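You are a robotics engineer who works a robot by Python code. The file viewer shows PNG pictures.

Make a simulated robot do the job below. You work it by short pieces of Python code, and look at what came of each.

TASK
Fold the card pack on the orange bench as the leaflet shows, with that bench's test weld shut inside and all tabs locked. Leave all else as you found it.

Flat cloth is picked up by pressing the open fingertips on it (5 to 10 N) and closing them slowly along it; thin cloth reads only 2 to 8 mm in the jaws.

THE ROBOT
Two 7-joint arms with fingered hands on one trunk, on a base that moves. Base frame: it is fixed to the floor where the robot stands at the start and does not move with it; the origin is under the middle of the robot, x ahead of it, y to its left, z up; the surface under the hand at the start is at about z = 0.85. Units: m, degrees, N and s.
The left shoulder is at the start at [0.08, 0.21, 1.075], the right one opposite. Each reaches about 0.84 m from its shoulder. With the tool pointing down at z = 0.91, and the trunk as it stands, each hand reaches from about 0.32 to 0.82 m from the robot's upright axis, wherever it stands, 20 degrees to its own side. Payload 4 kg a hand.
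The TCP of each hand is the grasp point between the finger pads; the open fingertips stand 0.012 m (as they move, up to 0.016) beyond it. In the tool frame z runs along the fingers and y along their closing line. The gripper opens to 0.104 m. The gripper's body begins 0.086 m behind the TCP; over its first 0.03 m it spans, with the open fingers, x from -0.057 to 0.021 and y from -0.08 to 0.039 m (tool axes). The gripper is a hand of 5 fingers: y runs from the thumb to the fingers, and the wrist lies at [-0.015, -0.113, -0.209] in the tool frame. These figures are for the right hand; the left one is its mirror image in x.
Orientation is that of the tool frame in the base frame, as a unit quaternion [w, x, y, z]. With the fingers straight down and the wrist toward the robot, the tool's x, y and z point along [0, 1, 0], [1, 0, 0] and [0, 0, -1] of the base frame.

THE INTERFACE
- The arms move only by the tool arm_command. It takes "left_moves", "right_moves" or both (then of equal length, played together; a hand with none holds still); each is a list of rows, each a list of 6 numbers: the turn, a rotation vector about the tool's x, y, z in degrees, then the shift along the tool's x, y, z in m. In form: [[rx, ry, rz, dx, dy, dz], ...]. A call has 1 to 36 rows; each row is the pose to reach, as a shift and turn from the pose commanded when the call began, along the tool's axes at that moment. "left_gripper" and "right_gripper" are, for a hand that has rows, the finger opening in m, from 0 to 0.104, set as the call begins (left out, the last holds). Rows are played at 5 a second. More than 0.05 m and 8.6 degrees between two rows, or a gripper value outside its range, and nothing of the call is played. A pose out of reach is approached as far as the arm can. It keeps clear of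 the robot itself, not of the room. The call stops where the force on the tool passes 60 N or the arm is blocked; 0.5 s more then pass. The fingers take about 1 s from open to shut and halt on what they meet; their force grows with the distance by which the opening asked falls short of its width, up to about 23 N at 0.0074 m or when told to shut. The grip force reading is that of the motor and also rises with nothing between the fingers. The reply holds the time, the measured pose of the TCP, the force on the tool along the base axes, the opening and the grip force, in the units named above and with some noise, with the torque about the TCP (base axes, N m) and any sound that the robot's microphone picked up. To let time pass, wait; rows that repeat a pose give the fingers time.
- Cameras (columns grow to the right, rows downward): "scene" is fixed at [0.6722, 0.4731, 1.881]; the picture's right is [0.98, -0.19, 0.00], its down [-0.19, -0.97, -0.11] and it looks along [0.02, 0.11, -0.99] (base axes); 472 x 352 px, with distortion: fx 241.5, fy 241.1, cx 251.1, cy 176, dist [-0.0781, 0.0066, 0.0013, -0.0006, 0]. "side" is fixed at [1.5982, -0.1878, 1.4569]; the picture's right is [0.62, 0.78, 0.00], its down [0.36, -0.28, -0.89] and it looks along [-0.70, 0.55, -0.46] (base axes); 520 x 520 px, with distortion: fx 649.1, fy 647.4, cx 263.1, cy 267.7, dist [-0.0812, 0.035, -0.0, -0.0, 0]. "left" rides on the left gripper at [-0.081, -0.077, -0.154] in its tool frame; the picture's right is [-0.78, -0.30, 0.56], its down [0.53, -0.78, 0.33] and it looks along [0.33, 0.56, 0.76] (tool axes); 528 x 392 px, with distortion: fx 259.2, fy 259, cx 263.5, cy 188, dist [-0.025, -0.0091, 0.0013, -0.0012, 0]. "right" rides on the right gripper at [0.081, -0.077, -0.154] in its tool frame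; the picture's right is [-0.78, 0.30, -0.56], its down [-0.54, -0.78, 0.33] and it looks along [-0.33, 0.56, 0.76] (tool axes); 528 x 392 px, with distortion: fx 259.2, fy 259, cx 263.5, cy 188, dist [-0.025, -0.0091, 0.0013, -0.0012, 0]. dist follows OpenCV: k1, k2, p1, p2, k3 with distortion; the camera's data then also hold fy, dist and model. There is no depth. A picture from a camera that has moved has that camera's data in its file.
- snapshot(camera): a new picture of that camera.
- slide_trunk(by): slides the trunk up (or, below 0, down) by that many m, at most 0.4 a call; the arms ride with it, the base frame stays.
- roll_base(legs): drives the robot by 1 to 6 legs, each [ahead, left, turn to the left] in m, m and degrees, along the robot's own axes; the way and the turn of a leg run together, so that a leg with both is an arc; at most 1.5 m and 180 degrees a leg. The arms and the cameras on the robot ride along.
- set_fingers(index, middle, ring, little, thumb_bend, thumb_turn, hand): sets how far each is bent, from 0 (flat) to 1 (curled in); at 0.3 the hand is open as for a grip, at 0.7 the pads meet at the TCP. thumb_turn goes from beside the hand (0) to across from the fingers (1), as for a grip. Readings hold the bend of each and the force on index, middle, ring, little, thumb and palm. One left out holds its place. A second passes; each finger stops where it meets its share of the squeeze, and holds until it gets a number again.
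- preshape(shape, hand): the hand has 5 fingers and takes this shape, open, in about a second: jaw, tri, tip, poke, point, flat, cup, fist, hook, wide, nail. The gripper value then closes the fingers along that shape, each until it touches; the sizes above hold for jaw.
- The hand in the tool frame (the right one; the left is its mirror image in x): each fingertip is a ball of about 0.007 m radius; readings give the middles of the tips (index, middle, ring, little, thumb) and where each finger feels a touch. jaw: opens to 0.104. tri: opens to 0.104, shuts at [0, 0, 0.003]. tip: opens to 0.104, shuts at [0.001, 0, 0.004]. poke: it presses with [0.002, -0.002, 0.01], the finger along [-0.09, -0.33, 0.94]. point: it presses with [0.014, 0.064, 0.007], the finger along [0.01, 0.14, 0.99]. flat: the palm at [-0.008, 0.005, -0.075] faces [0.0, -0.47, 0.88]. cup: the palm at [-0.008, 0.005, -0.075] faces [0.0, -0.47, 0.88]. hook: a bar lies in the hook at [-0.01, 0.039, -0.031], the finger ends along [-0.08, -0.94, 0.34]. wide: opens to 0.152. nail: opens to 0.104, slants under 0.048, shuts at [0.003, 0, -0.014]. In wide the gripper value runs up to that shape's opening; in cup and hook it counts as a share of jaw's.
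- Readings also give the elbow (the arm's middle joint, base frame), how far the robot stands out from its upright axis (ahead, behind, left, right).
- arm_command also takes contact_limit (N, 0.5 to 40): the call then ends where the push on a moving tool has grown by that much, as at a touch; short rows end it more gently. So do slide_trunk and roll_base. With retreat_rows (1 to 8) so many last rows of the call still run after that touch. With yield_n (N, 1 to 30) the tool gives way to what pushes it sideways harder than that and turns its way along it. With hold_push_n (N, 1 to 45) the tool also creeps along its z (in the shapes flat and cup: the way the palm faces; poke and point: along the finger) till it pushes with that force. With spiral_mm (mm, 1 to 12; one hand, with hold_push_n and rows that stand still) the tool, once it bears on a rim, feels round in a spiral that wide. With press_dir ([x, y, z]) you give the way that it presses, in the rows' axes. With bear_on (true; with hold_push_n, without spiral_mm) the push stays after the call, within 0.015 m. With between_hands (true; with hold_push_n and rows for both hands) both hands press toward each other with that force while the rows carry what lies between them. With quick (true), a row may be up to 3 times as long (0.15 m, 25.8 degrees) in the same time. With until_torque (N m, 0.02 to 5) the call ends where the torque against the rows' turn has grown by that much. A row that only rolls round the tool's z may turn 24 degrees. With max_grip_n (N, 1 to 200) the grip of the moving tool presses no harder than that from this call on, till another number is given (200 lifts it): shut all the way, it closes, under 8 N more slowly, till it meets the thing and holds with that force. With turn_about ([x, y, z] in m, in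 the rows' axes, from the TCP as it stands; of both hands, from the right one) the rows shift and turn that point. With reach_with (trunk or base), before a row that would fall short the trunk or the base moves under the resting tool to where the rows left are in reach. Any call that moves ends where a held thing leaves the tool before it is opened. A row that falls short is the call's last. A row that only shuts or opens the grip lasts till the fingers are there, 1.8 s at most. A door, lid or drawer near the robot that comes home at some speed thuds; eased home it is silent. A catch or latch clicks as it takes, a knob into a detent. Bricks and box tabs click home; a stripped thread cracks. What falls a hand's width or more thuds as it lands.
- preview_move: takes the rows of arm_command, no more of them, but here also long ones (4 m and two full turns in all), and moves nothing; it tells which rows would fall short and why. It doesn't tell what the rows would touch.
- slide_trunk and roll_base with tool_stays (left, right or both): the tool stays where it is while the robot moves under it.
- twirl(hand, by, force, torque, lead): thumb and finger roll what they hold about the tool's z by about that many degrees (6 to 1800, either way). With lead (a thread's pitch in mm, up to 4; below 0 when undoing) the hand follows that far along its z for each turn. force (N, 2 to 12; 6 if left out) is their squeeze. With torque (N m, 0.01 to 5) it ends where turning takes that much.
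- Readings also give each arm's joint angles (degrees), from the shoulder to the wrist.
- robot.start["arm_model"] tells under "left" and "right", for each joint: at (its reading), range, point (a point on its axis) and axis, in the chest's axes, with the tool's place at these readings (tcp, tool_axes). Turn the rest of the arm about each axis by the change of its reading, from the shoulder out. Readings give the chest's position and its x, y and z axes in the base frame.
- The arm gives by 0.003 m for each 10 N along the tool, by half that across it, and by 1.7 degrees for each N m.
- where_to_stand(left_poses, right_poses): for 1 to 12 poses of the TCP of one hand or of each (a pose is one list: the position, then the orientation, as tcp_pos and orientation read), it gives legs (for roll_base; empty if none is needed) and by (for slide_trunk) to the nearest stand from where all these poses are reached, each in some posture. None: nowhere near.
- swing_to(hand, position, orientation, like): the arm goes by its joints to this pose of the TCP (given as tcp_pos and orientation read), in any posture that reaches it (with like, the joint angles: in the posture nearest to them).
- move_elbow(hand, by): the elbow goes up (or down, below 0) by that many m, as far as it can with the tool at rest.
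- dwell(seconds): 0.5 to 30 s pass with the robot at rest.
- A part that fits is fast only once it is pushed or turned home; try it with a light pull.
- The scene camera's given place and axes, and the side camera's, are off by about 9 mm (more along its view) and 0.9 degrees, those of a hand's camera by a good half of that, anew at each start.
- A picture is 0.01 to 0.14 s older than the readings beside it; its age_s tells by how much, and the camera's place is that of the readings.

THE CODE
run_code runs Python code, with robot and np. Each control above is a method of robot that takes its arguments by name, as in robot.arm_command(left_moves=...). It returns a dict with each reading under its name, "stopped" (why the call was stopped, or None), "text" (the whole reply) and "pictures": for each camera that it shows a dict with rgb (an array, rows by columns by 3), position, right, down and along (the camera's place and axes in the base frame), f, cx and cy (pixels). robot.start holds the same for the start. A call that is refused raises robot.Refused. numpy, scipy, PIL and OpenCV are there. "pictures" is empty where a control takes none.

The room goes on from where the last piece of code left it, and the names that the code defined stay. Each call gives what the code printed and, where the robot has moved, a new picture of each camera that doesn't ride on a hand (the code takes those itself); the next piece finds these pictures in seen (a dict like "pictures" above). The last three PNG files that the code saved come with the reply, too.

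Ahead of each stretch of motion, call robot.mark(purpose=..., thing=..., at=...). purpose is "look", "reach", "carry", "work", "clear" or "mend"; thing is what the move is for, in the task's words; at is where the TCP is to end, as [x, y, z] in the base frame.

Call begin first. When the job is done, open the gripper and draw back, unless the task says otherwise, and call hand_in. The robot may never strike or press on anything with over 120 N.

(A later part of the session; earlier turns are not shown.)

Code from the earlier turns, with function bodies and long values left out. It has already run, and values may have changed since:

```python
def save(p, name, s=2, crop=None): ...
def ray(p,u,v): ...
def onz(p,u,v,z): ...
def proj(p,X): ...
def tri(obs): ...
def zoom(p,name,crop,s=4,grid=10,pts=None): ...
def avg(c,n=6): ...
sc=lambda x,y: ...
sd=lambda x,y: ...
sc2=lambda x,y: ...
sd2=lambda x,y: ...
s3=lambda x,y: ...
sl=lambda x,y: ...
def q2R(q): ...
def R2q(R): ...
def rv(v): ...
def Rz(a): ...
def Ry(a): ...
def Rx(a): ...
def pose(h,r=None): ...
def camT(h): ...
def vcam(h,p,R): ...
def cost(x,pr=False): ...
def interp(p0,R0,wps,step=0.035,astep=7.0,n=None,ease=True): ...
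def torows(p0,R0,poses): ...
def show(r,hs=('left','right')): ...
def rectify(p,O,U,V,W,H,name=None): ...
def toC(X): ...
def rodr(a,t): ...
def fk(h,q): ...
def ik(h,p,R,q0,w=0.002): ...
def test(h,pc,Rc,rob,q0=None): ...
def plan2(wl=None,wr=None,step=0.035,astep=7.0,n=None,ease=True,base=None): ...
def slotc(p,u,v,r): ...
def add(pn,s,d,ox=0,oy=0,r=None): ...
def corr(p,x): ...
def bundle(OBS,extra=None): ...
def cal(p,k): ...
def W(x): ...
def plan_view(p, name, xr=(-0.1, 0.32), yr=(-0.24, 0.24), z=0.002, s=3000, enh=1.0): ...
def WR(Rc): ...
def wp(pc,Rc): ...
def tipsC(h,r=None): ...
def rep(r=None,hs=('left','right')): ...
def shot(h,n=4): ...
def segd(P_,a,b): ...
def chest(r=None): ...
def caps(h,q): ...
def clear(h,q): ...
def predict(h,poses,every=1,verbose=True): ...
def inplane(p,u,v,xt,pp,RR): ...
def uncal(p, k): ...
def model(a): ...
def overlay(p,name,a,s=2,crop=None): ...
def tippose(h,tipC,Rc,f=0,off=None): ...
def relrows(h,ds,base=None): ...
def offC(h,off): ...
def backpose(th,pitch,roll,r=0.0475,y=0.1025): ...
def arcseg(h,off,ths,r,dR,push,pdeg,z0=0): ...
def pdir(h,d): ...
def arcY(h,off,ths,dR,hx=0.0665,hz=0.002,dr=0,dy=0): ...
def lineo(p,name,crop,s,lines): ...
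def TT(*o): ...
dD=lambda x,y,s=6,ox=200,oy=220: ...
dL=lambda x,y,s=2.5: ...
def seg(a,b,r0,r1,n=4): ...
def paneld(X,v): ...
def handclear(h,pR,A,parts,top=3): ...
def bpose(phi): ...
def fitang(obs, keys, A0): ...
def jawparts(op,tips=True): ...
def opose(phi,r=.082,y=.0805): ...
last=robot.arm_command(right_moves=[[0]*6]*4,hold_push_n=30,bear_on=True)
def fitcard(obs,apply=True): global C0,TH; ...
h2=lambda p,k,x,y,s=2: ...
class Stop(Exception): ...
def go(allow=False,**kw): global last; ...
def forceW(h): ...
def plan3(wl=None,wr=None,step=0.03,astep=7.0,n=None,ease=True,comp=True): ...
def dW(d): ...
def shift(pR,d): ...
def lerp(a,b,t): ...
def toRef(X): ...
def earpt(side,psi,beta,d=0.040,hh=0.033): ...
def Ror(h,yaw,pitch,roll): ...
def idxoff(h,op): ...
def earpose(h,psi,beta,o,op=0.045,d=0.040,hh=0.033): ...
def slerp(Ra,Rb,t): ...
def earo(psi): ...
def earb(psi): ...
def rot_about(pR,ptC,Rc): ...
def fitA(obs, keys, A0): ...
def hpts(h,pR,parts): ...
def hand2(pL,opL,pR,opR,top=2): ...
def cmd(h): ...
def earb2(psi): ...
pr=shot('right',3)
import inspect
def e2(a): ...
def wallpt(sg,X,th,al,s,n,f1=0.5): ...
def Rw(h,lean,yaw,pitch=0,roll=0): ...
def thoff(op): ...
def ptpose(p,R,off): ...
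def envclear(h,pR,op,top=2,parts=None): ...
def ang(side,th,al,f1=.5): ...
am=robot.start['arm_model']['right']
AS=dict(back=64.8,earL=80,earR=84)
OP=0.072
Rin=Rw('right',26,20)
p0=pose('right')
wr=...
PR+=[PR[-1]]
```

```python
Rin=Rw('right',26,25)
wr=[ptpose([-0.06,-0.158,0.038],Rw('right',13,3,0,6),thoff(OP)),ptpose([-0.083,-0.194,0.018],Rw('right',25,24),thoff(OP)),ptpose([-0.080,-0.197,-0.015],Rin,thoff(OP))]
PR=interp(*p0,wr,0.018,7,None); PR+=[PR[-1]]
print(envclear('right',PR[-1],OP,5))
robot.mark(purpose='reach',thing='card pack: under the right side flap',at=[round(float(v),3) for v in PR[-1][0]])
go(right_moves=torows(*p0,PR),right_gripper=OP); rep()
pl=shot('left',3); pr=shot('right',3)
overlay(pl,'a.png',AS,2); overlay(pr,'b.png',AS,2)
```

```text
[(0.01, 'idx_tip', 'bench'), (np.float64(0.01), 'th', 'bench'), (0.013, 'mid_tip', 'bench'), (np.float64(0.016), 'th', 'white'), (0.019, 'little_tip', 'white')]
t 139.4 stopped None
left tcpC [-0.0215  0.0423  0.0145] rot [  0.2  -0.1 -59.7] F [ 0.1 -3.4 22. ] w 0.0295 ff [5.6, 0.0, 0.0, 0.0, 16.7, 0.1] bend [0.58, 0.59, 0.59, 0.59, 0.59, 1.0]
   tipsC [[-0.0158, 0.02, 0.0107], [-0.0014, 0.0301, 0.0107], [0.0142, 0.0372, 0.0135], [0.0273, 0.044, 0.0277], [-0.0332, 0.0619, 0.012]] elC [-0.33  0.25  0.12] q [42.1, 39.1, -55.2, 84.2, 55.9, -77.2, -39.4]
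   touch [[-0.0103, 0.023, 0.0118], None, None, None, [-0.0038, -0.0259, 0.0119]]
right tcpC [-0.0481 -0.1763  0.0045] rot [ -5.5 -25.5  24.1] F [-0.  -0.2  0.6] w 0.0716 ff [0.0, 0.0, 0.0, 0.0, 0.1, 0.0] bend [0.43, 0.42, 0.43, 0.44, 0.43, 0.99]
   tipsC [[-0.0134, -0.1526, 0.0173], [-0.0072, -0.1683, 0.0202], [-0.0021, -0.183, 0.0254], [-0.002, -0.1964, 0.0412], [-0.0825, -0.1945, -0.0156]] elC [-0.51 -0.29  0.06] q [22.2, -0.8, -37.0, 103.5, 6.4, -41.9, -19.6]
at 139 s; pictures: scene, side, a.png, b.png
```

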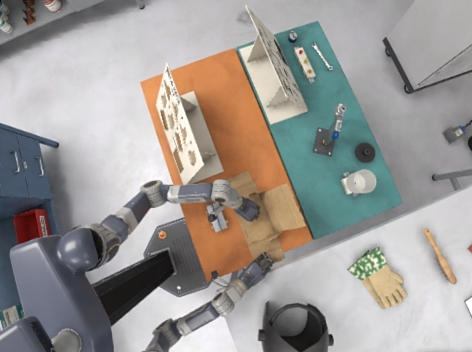

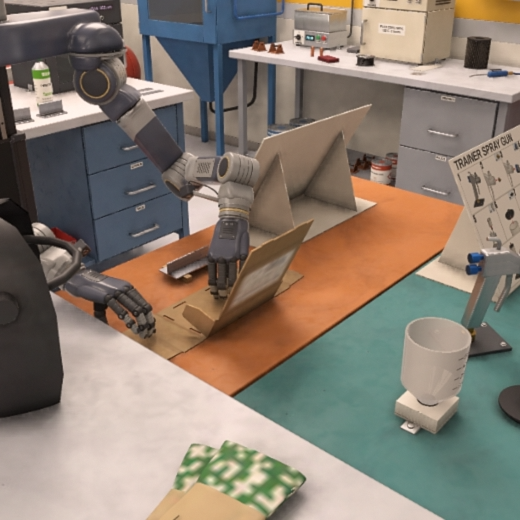

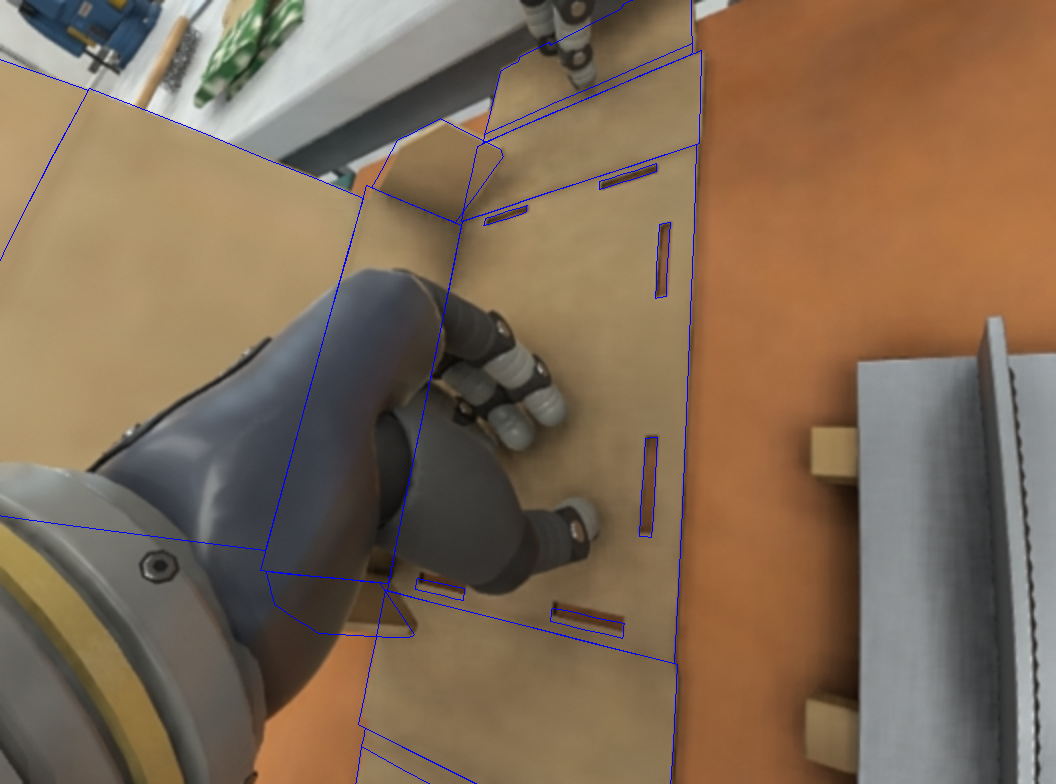

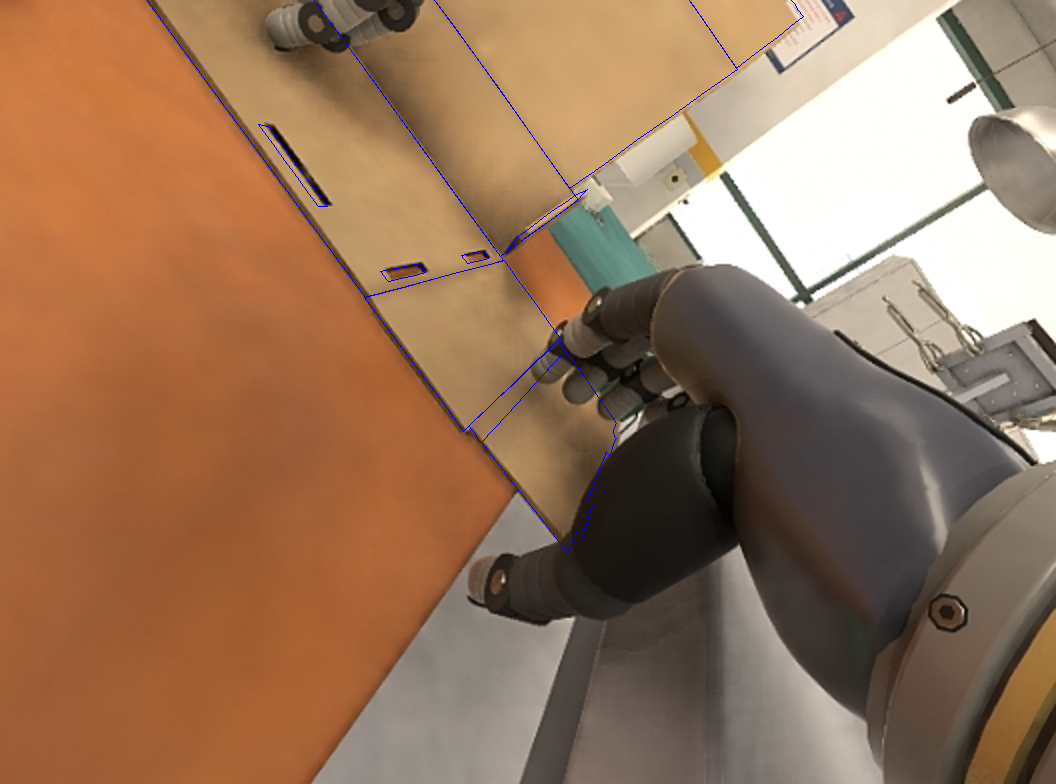

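```python
def liftpose(h,th,op,X=None,n=None,s=0.0375):
    sg=-1 if h=='right' else 1
    X=np.interp(th,[0,10,25,45,88],[-0.059,-0.055,-0.049,-0.043,-0.034]) if X is None else X
    n=np.interp(th,[0,10,25,45,70,88],[0.017,0.015,0.014,0.013,0.0105,0.0095]) if n is None else n
    yw=np.interp(th,[0,10,25,45,60,75,88],[25,27,35,52,66,80,89]); lean=np.interp(th,[0,30,88],[26,26,15])
    return ptpose(wallpt(sg,X,th,min(8,th/2),s,n),Rw(h,lean,yw),thoff(op))
PR=[liftpose('right',0,OP,X=x) for x in (-0.073,-0.065,-0.059)]+[liftpose('right',a,OP) for a in (3,7,12,18,24,30,36,42,47,47)]
robot.mark(purpose='work',thing='card pack: raise the right side wall',at=[round(float(v),3) for v in liftpose('right',88,0)[0]])
go(right_moves=torows(*pose('right'),PR)); rep()
pl=shot('left',3); pr=shot('right',3); pd=shot('side',2)
A=ang('R',50,8)
overlay(pl,'a.png',A,2); overlay(pr,'b.png',A,2); overlay(pd,'c.png',A,5,(70,220,270,380))
```

```text
t 142.5 stopped None
left tcpC [-0.0216  0.0432  0.0142] rot [  0.4  -0.1 -59.7] F [-0.3 -0.4 22.8] w 0.0271 ff [5.4, 0.3, 0.0, 0.0, 16.5, 0.0] bend [0.6, 0.59, 0.59, 0.59, 0.6, 1.0]
   tipsC [[-0.0166, 0.0233, 0.0096], [-0.0015, 0.031, 0.0104], [0.014, 0.0381, 0.0133], [0.0271, 0.0448, 0.0275], [-0.0315, 0.0615, 0.0112]] elC [-0.33  0.25  0.12] q [42.2, 39.0, -55.3, 84.2, 55.7, -77.2, -39.6]
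   touch [[-0.0103, 0.0204, 0.0116], None, None, None, [-0.0031, -0.0249, 0.0118]]
right tcpC [-0.0182 -0.1367  0.0824] rot [-10.8 -21.   53.6] F [-0.8 -0.3 -0.1] w 0.0701 ff [0.1, 0.0, 0.0, 0.0, 1.5, 0.1] bend [0.43, 0.42, 0.43, 0.44, 0.43, 1.0]
   tipsC [[0.0017, -0.0979, 0.0868], [0.0144, -0.1081, 0.092], [0.0258, -0.1174, 0.0994], [0.032, -0.1255, 0.1174], [-0.0389, -0.1724, 0.07]] elC [-0.37 -0.36  0.09] q [20.4, 27.7, -42.7, 99.5, 31.3, -66.8, -34.3]
   touch [None, None, None, None, [0.0009, -0.0396, -0.0155]]
at 142 s; pictures: scene, side, a.png, b.png, c.png
```

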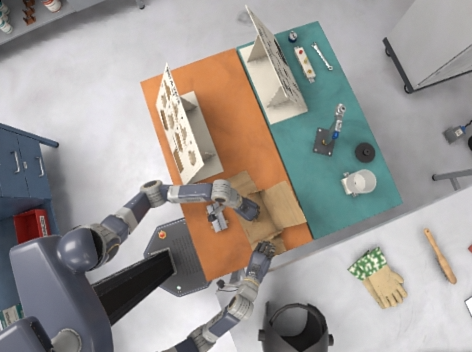

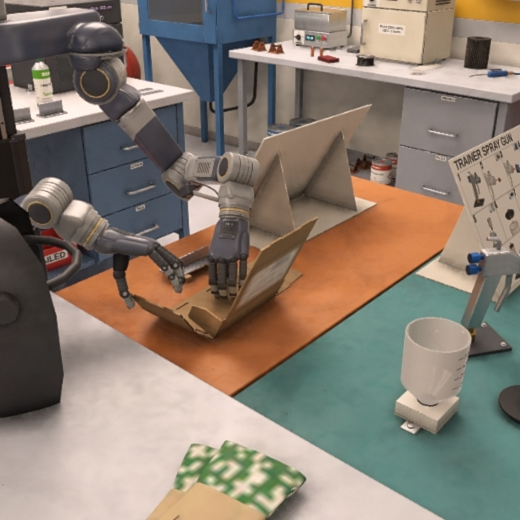

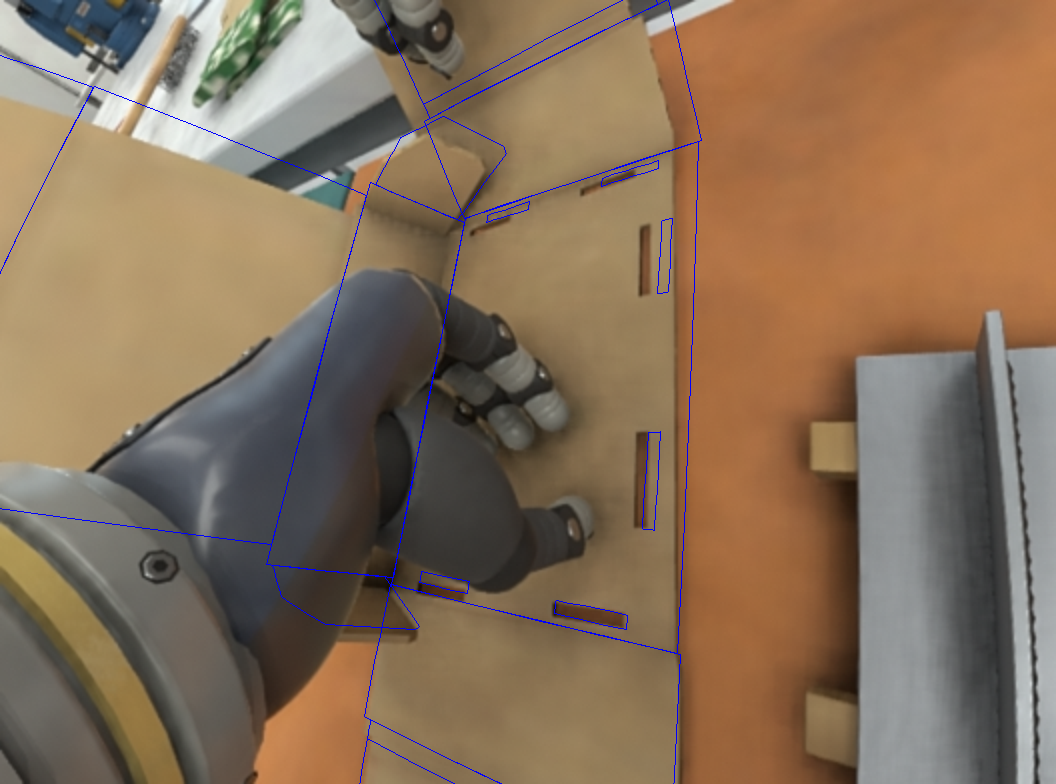

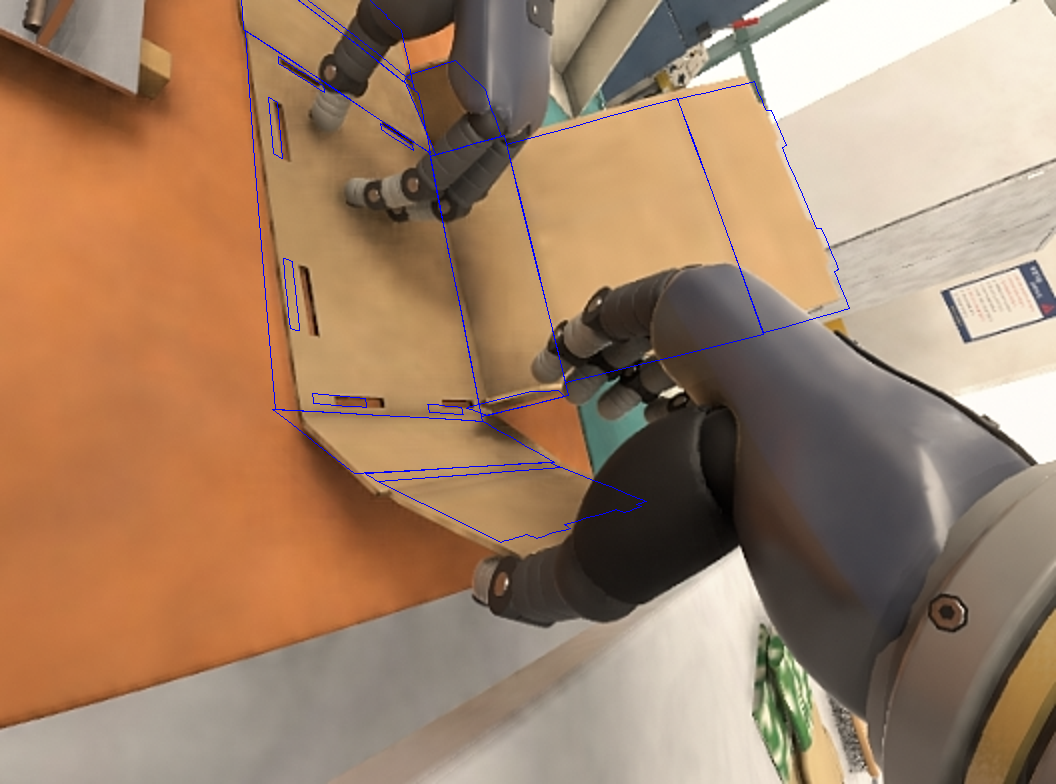

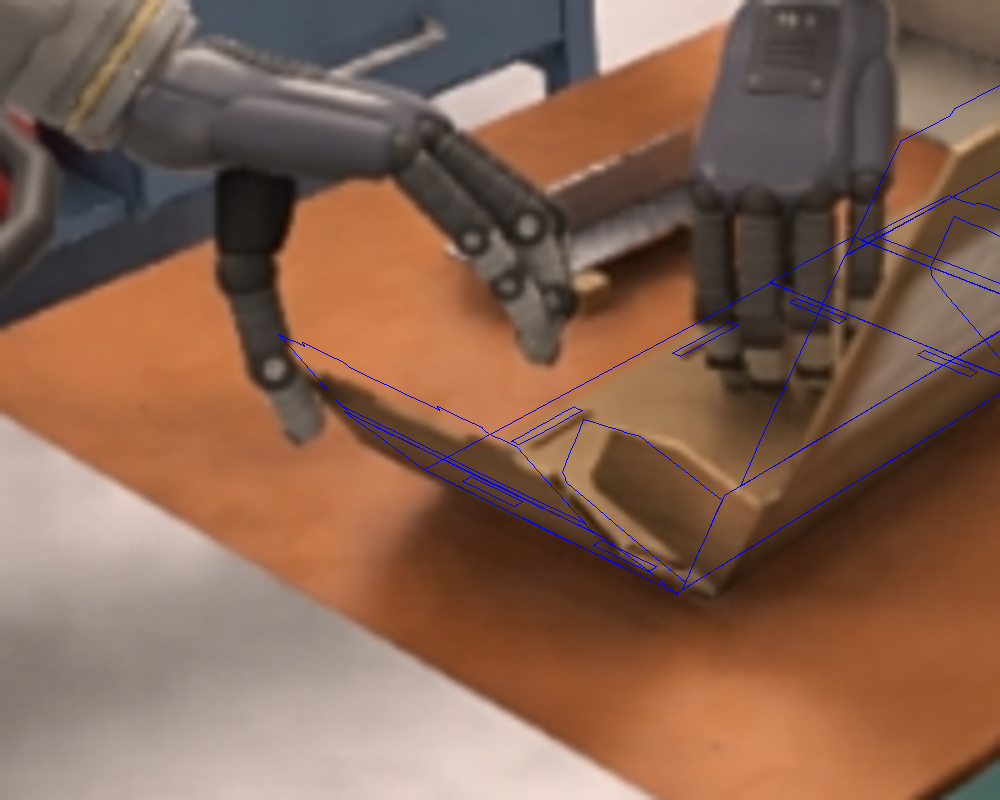

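```python
_=fitcard([h2(pr,'FL',282,131),h2(pr,'FR',309,300),h2(pr,'R1',359,402),h2(pl,'FR',645,260),h2(pl,'R1',607,183),h2(pl,'R2',490,226)])
rep()
print([np.round(v,4).tolist() for v in model(ang('R',45,6))['wR']])
zoom(pr,'a.png',(130,180,330,330),5,grid=10)
A=ang('R',44,6); overlay(pr,'b.png',A,5,(130,180,330,330)); overlay(pd,'c.png',A,6,(110,270,250,360))
```

```text
card moved [0.0061 0.0027 3.1495] res [ 0.1  0.2 -0.3 -0.5  1.  -0.8  0.3 -0.5 -0.  -0.3  0.  -0.4]
C0 [0.6786 0.4257 0.8003] TH 15.636360606490836
t 142.5 stopped None
left tcpC [-0.0255  0.0419  0.0142] rot [  0.4  -0.1 -62.8] F [-0.3 -0.4 22.8] w 0.0271 ff [5.4, 0.3, 0.0, 0.0, 16.5, 0.0] bend [0.6, 0.59, 0.59, 0.59, 0.6, 1.0]
   tipsC [[-0.0215, 0.0218, 0.0096], [-0.006, 0.0286, 0.0104], [0.0099, 0.0349, 0.0133], [0.0233, 0.0409, 0.0275], [-0.0343, 0.0608, 0.0112]] elC [-0.32  0.27  0.12] q [42.2, 39.0, -55.3, 84.2, 55.7, -77.2, -39.6]
   touch [[-0.0103, 0.0204, 0.0116], None, None, None, [-0.0031, -0.0249, 0.0118]]
right tcpC [-0.032  -0.1379  0.0824] rot [-11.3 -20.6  50.5] F [-0.8 -0.3 -0.1] w 0.0701 ff [0.1, 0.0, 0.0, 0.0, 1.5, 0.1] bend [0.43, 0.42, 0.43, 0.44, 0.43, 1.0]
   tipsC [[-0.0099, -0.1002, 0.0868], [0.0022, -0.1111, 0.092], [0.0131, -0.121, 0.0994], [0.0188, -0.1294, 0.1174], [-0.0546, -0.1724, 0.07]] elC [-0.4  -0.34  0.09] q [20.4, 27.7, -42.7, 99.5, 31.3, -66.8, -34.3]
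   touch [None, None, None, None, [0.0009, -0.0396, -0.0155]]
[[-0.0675, -0.098, 0.002], [0.0675, -0.098, 0.002], [0.0675, -0.1362, 0.0402], [-0.0675, -0.1362, 0.0402]]
at 142 s; pictures: a.png, b.png, c.png
```

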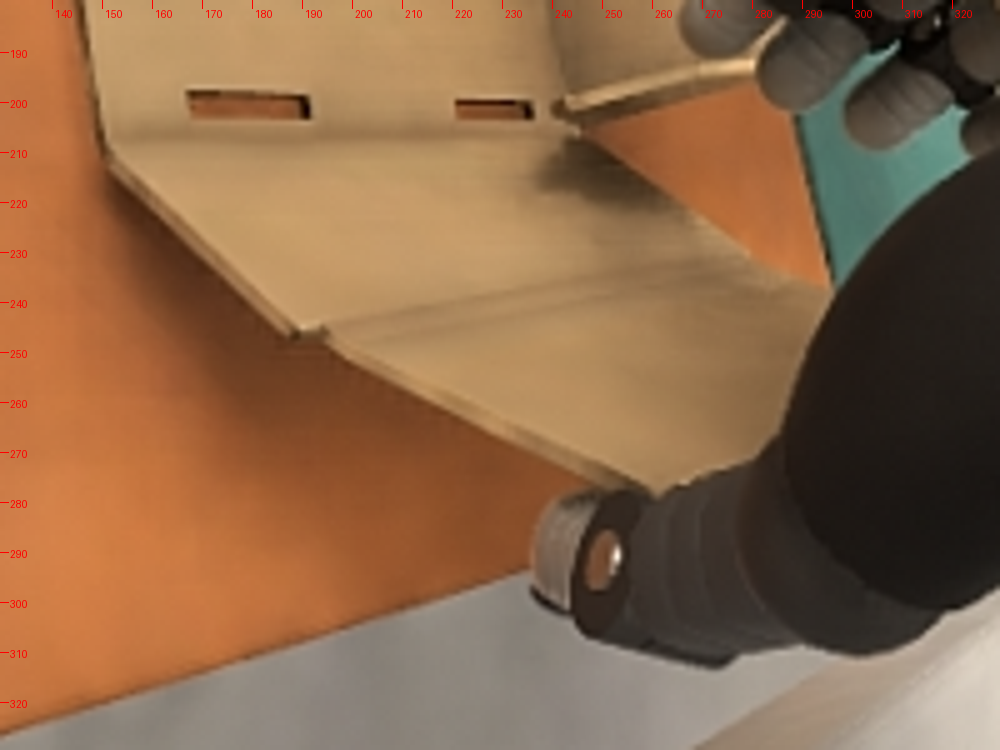

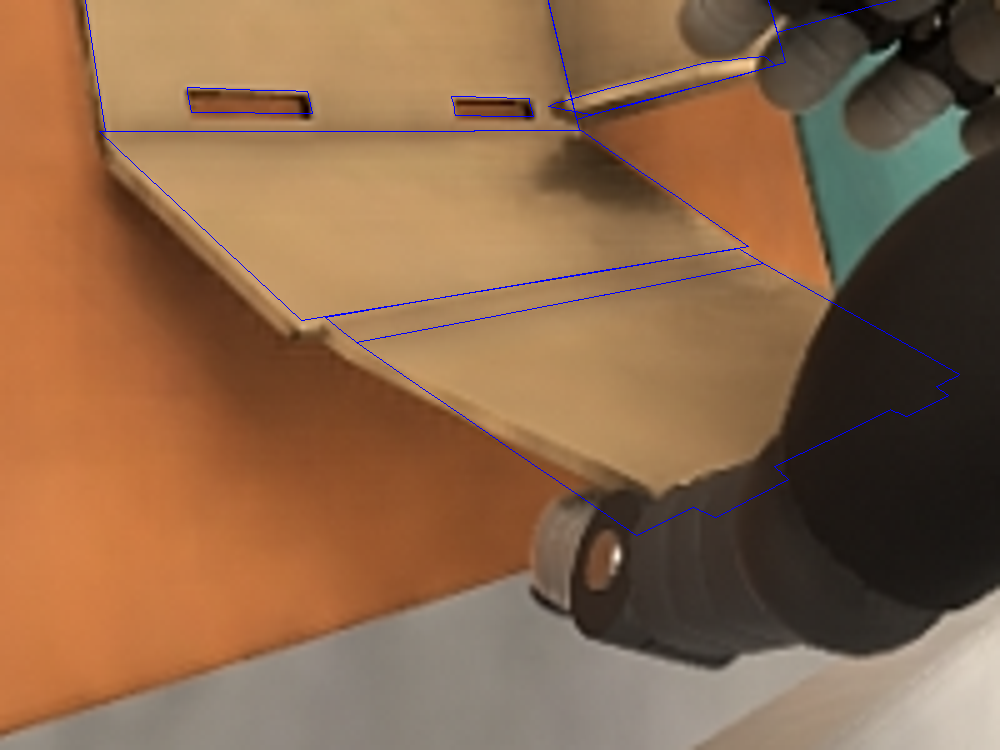

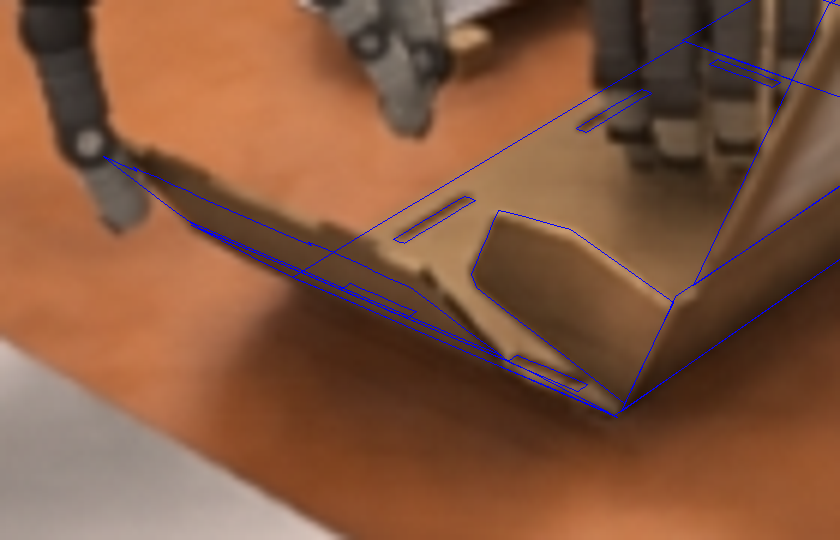

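```python
Rp_=Rw('right',16,88,6)
pinch=wp(wallpt(-1,-0.046,85,13,0.031,0),Rp_); print(np.round(toC(pinch[0]),4), np.round(toC(pinch[0]+pinch[1]@thoff(OP)),4))
p0=pose('right')
wr=[ptpose([-0.0505,-0.163,0.078],Rw('right',22,72,2),thoff(OP)),pinch]
PR=interp(*p0,wr,0.012,6,None); PR+=[PR[-1]]
print(len(PR),hand2(pose('left'),.028,pinch,OP,2),envclear('right',pinch,OP),handclear('right',pinch,ang('R',65,14),jawparts(OP)))
_=predict('right',PR,3)
go(right_moves=torows(*p0,PR)); rep()
pl=shot('left',3); pr=shot('right',3); pd=shot('side',2)
A=ang('R',64,14)
overlay(pl,'a.png',A,2); overlay(pr,'b.png',A,2); overlay(pd,'c.png',A,5,(70,220,270,380))
```

```text
[-0.046  -0.0982  0.0925] [-0.0479 -0.1418  0.0936]
9 [(0.043, 'idx_up', 'ring_up'), (0.043, 'palm', 'mid_up')] [(np.float64(0.062), 'wrist', 'helmet'), (0.076, 'idx_tip', 'bench')] [(0.001, 'th', 'iR'), (0.064, 'idx_tip', 'iR'), (0.064, 'mid_tip', 'iR')]
2 [-0.036 -0.127  0.084] err 0.000 0.0 [ 19.  35. -44.  95.  41. -72. -44.] [(np.float64(0.029), 'wrist', 'helmet'), (np.float64(0.038), 'fore', 'helmet')]
5 [-0.043 -0.109  0.089] err 0.000 0.0 [ 15.  44. -45.  87.  50. -80. -52.] [(np.float64(0.036), 'fore', 'helmet'), (np.float64(0.041), 'elbow', 'white')]
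8 [-0.046 -0.098  0.092] err 0.000 0.0 [ 11.  50. -46.  82.  54. -85. -55.] [(np.float64(0.037), 'fore', 'helmet'), (np.float64(0.055), 'elbow', 'white')]
t 144.8 stopped None
left tcpC [-0.0245  0.0421  0.0146] rot [  0.5  -0.2 -63.1] F [ 0.8 -0.  23.1] w 0.0282 ff [7.8, 0.0, 0.1, 0.0, 14.8, 0.1] bend [0.58, 0.59, 0.59, 0.59, 0.6, 1.0]
   tipsC [[-0.02, 0.0193, 0.0117], [-0.0051, 0.0287, 0.0109], [0.0108, 0.0349, 0.0137], [0.0243, 0.0408, 0.028], [-0.034, 0.0609, 0.0114]] elC [-0.32  0.27  0.13] q [42.3, 39.0, -55.2, 84.2, 55.9, -77.3, -39.9]
   touch [[-0.0092, 0.0232, 0.0132], None, None, None, [-0.0044, -0.0243, 0.0114]]
right tcpC [-0.0471 -0.0984  0.0931] rot [-17.1  -8.3  86.3] F [-0.1  0.  -0.4] w 0.0701 ff [0.0, 0.0, 0.1, 0.0, 0.7, 0.0] bend [0.43, 0.42, 0.43, 0.44, 0.43, 0.99]
   tipsC [[-0.0493, -0.0555, 0.084], [-0.0329, -0.0565, 0.0888], [-0.018, -0.0566, 0.0957], [-0.0075, -0.0549, 0.1134], [-0.0493, -0.1413, 0.0936]] elC [-0.3  -0.35  0.16] q [11.8, 48.9, -45.7, 84.1, 53.3, -85.5, -54.4]
   touch [None, None, None, None, [-0.0006, -0.0385, -0.009]]
at 145 s; pictures: scene, side, a.png, b.png, c.png
```

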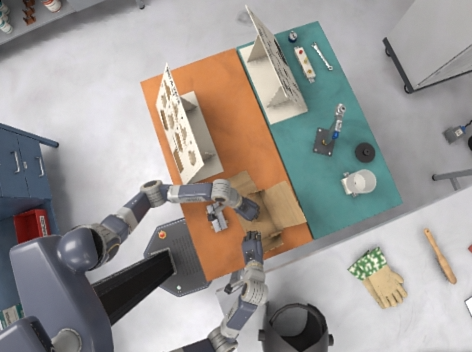

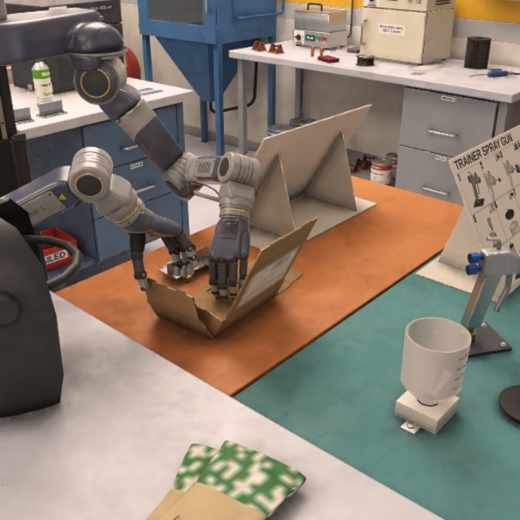

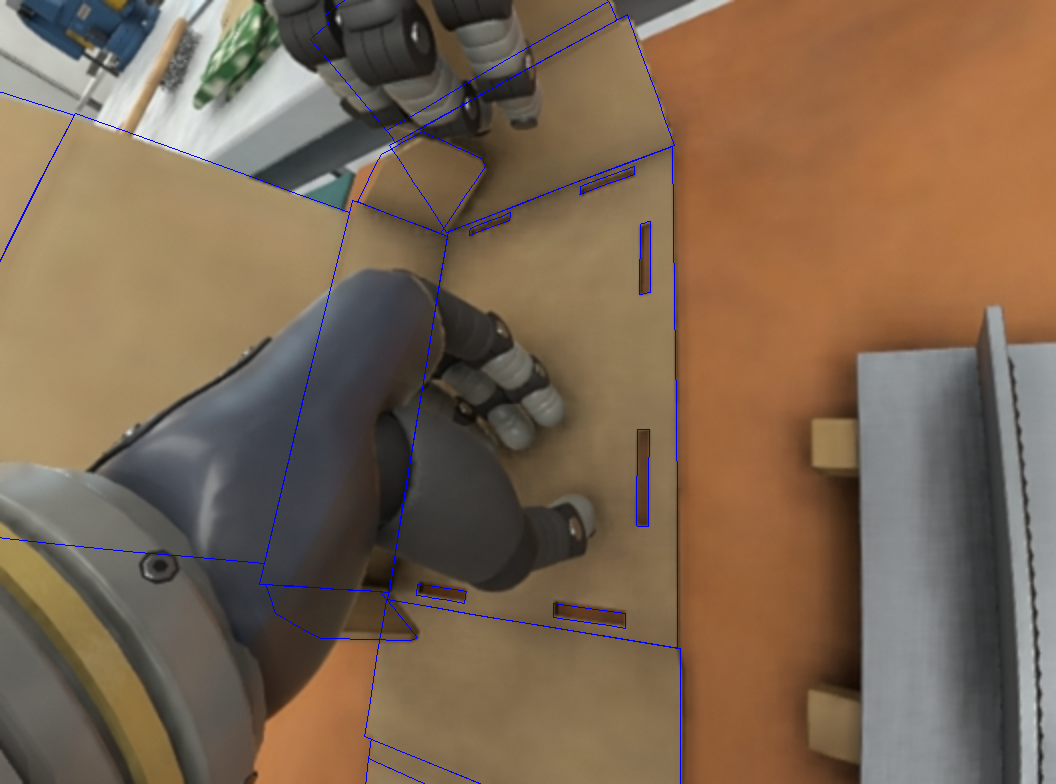

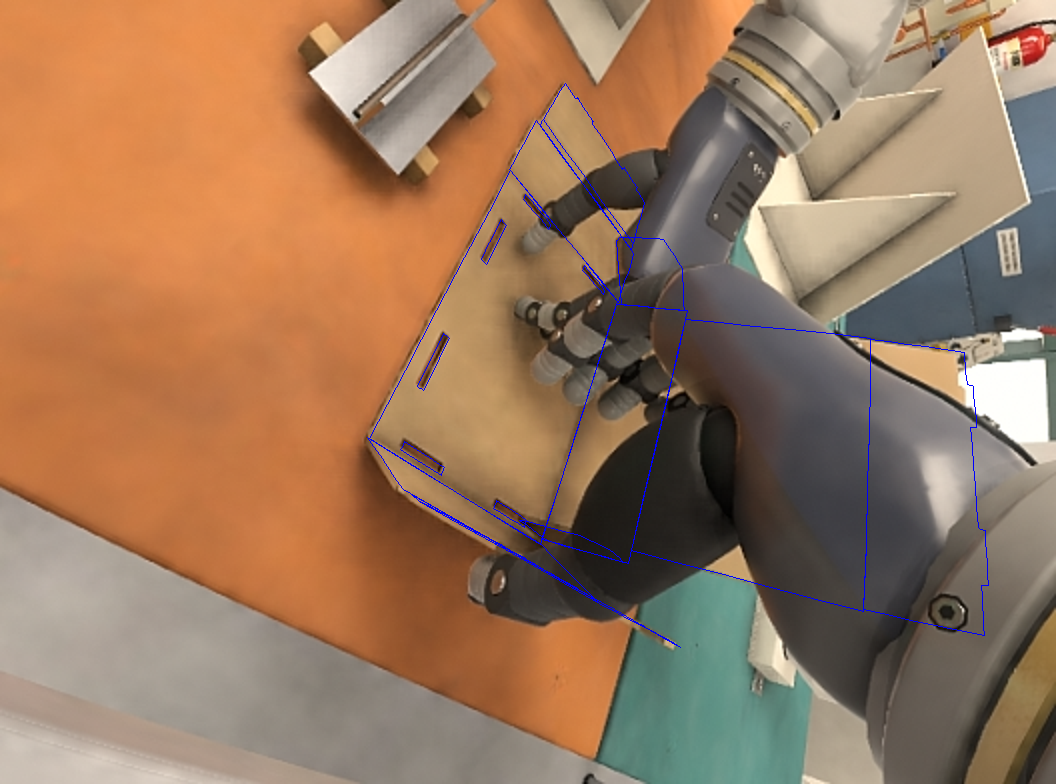

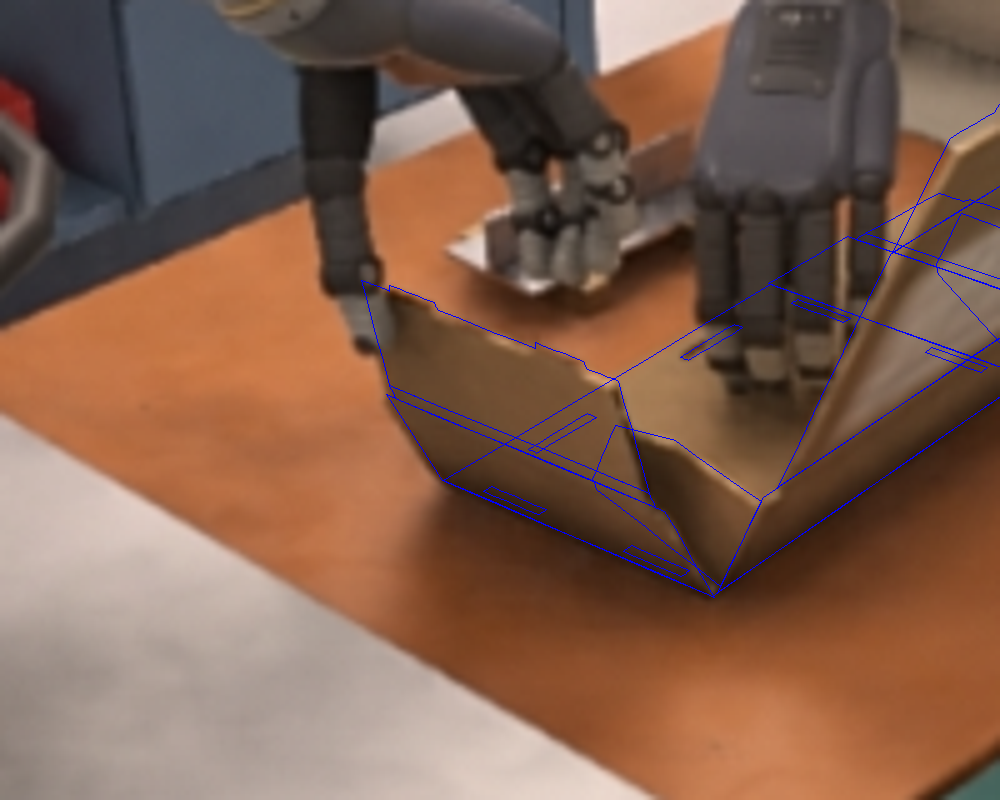

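```python
go(right_moves=torows(*pose('right'),[shift(pinch,[0.0,0,0])]*5),right_gripper=0.0,max_grip_n=16); rep()
pl=shot('left',3); pr=shot('right',3); pd=shot('side',2)
A=ang('R',85,13)
overlay(pl,'a.png',A,2); overlay(pr,'b.png',A,2); overlay(pd,'c.png',A,5,(70,220,270,380))
```

```text
t 146.3 stopped None
left tcpC [-0.0243  0.0412  0.0153] rot [  0.3  -0.4 -62.9] F [ 2.6 -0.5 22.5] w 0.0282 ff [6.6, 0.0, 0.1, 0.0, 15.9, 0.0] bend [0.59, 0.59, 0.59, 0.59, 0.59, 1.0]
   tipsC [[-0.0198, 0.0185, 0.0125], [-0.0049, 0.0279, 0.0116], [0.011, 0.0341, 0.0145], [0.0244, 0.0401, 0.0287], [-0.0343, 0.0609, 0.0118]] elC [-0.32  0.27  0.12] q [42.3, 39.0, -55.2, 84.3, 55.9, -77.1, -39.9]
   touch [[-0.0098, 0.0233, 0.0122], None, None, None, [-0.0038, -0.0258, 0.0125]]
right tcpC [-0.0459 -0.0983  0.0923] rot [-16.6  -7.7  86.4] F [-0.9 -0.6  0.1] w 0.0488 ff [0.1, 0.0, 0.1, 0.0, 1.0, 0.1] bend [0.59, 0.58, 0.58, 0.6, 0.45, 0.99]
   tipsC [[-0.0492, -0.0768, 0.0855], [-0.0328, -0.0767, 0.0892], [-0.0181, -0.0769, 0.0977], [-0.0073, -0.0758, 0.1135], [-0.048, -0.1424, 0.0939]] elC [-0.3  -0.35  0.16] q [11.2, 49.4, -45.6, 83.0, 53.6, -85.6, -54.3]
   touch [None, None, None, None, [-0.0001, -0.0394, -0.0092]]
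at 148 s; pictures: scene, side, a.png, b.png, c.png
```

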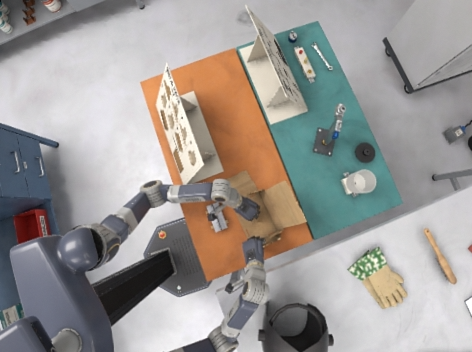

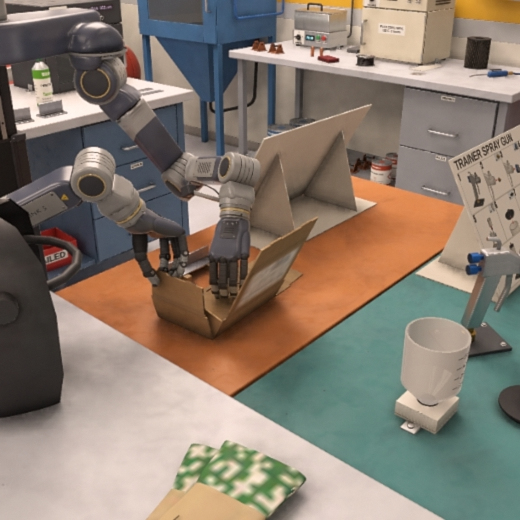

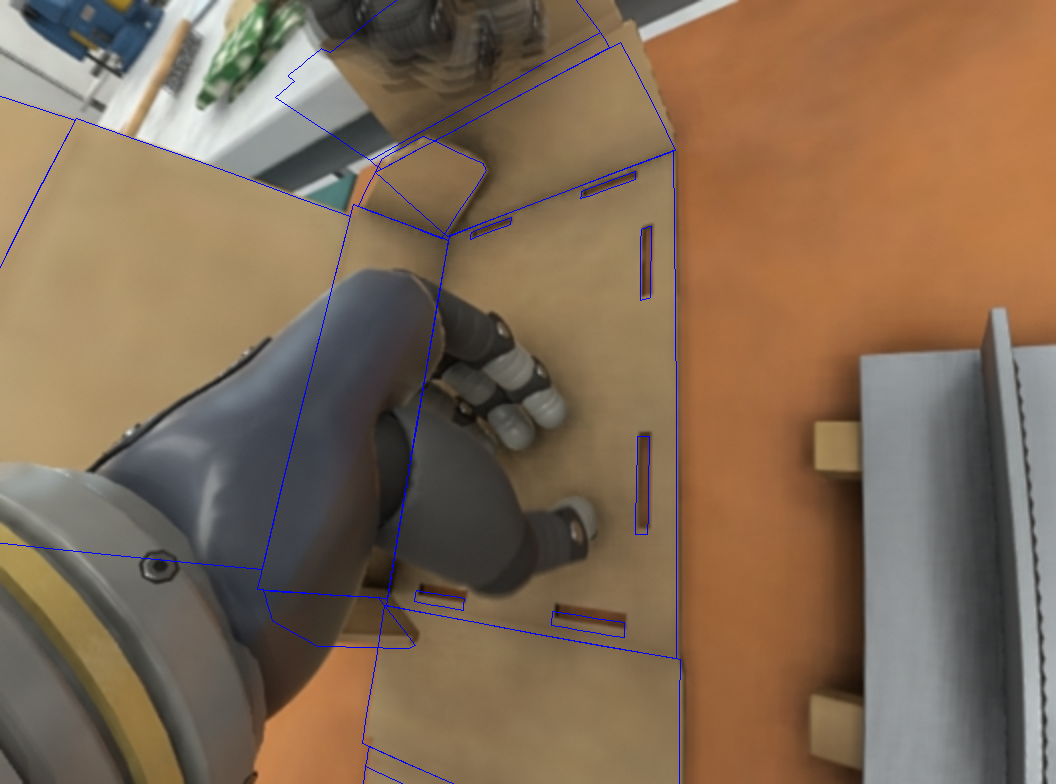

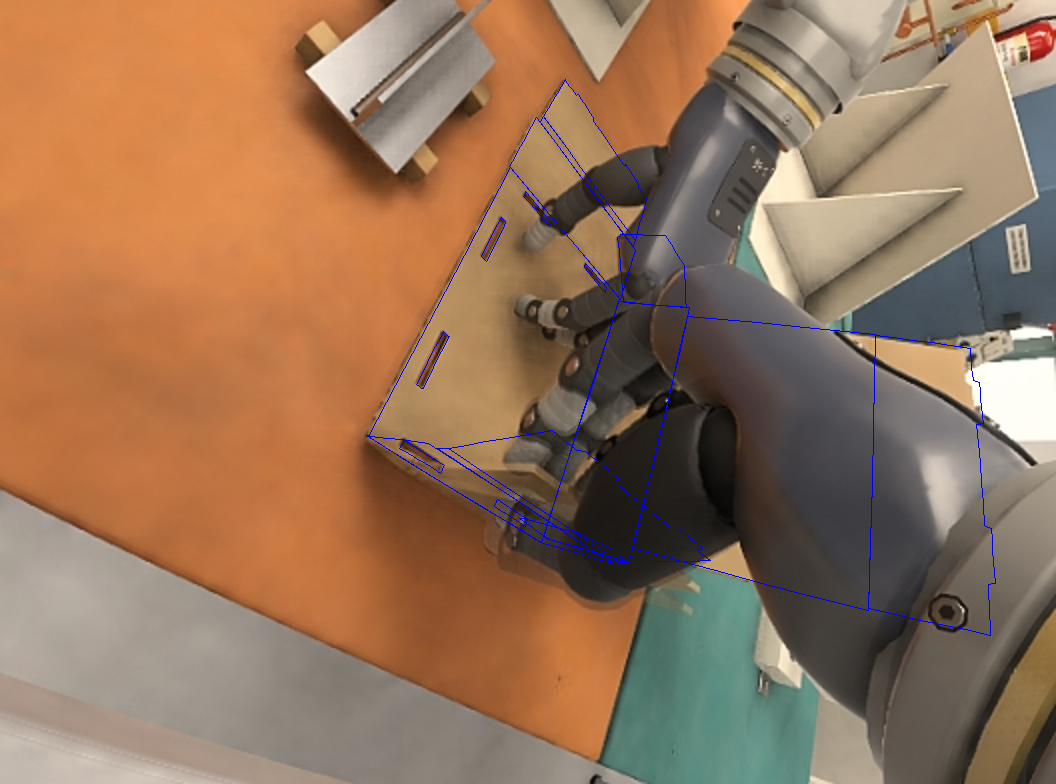

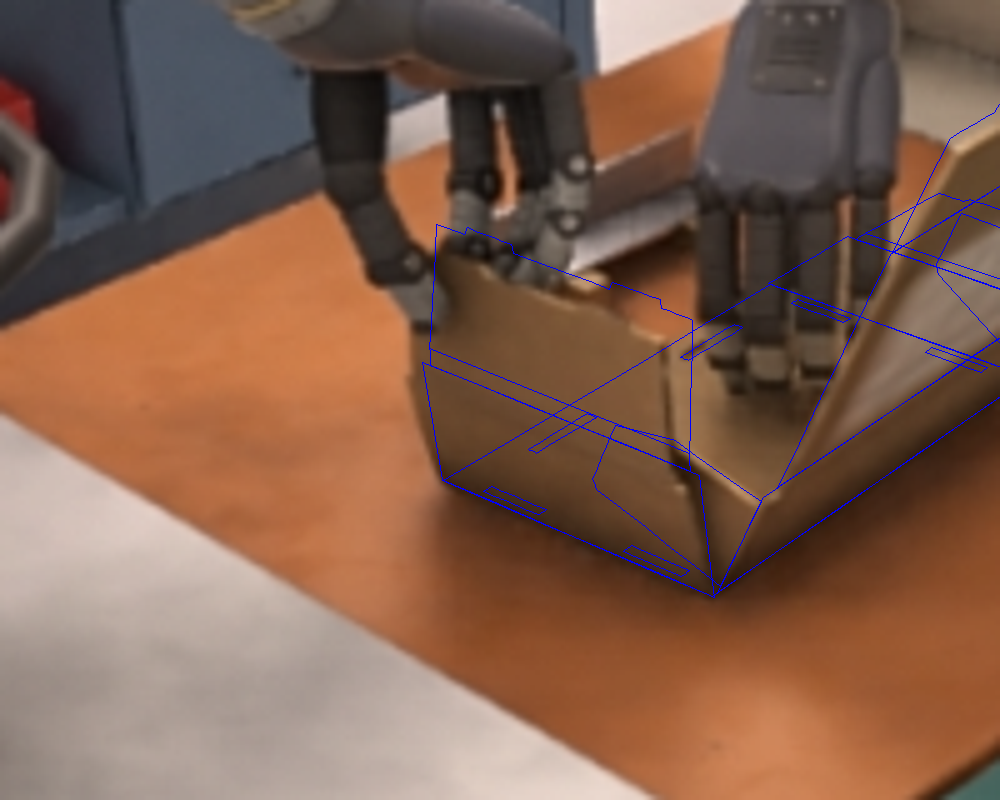

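```python
last=robot.dwell(seconds=0.5); rep(); print(last['right_fingertips'], last['right_grasp_force'])
pl=shot('left',3); pr=shot('right',3); pd=shot('side',3)
zoom(pr,'a.png',(170,150,370,320),5,grid=10)
A=ang('R',76,16)
overlay(pr,'b.png',A,5,(170,150,370,320)); overlay(pd,'c.png',A,6,(110,240,250,360))
```

```text
t 148.5 stopped None
left tcpC [-0.0253  0.0421  0.0149] rot [  0.3  -0.2 -62.9] F [ 0.3  0.2 22.7] w 0.0263 ff [6.0, 0.0, 0.0, 0.0, 16.8, 0.1] bend [0.58, 0.59, 0.59, 0.59, 0.6, 1.0]
   tipsC [[-0.0208, 0.0194, 0.0121], [-0.0059, 0.0288, 0.0112], [0.01, 0.035, 0.014], [0.0235, 0.041, 0.0282], [-0.0349, 0.0608, 0.0119]] elC [-0.32  0.27  0.12] q [42.3, 39.0, -55.2, 84.3, 55.9, -77.2, -39.8]
   touch [[-0.0086, 0.0231, 0.0121], None, None, None, [-0.003, -0.0249, 0.0115]]
right tcpC [-0.0455 -0.0989  0.0924] rot [-16.8  -7.6  86.3] F [ 0.8 -1.1  1.4] w 0.0035 ff [6.9, 2.3, 0.0, 0.0, 10.3, 0.0] bend [0.73, 0.73, 0.72, 0.72, 0.58, 1.0]
   tipsC [[-0.0505, -0.1037, 0.0898], [-0.0339, -0.1034, 0.0934], [-0.0203, -0.0995, 0.1], [-0.0074, -0.0983, 0.116], [-0.0459, -0.1168, 0.0936]] elC [-0.3  -0.35  0.16] q [11.2, 49.5, -45.6, 83.0, 53.6, -85.7, -54.3]
   touch [[0.0061, -0.0096, 0.0008], [-0.0113, -0.0086, 0.0017], None, None, [0.0001, -0.0129, 0.0004]]
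[[0.0054, -0.0049, 0.0017], [-0.0115, -0.0038, 0.0026], [-0.0263, 0.0003, -0.0005], [-0.043, 0.0008, -0.0125], [-0.0006, -0.0179, 0.0007]] 15.7
at 148 s; pictures: scene, side, a.png, b.png, c.png
```

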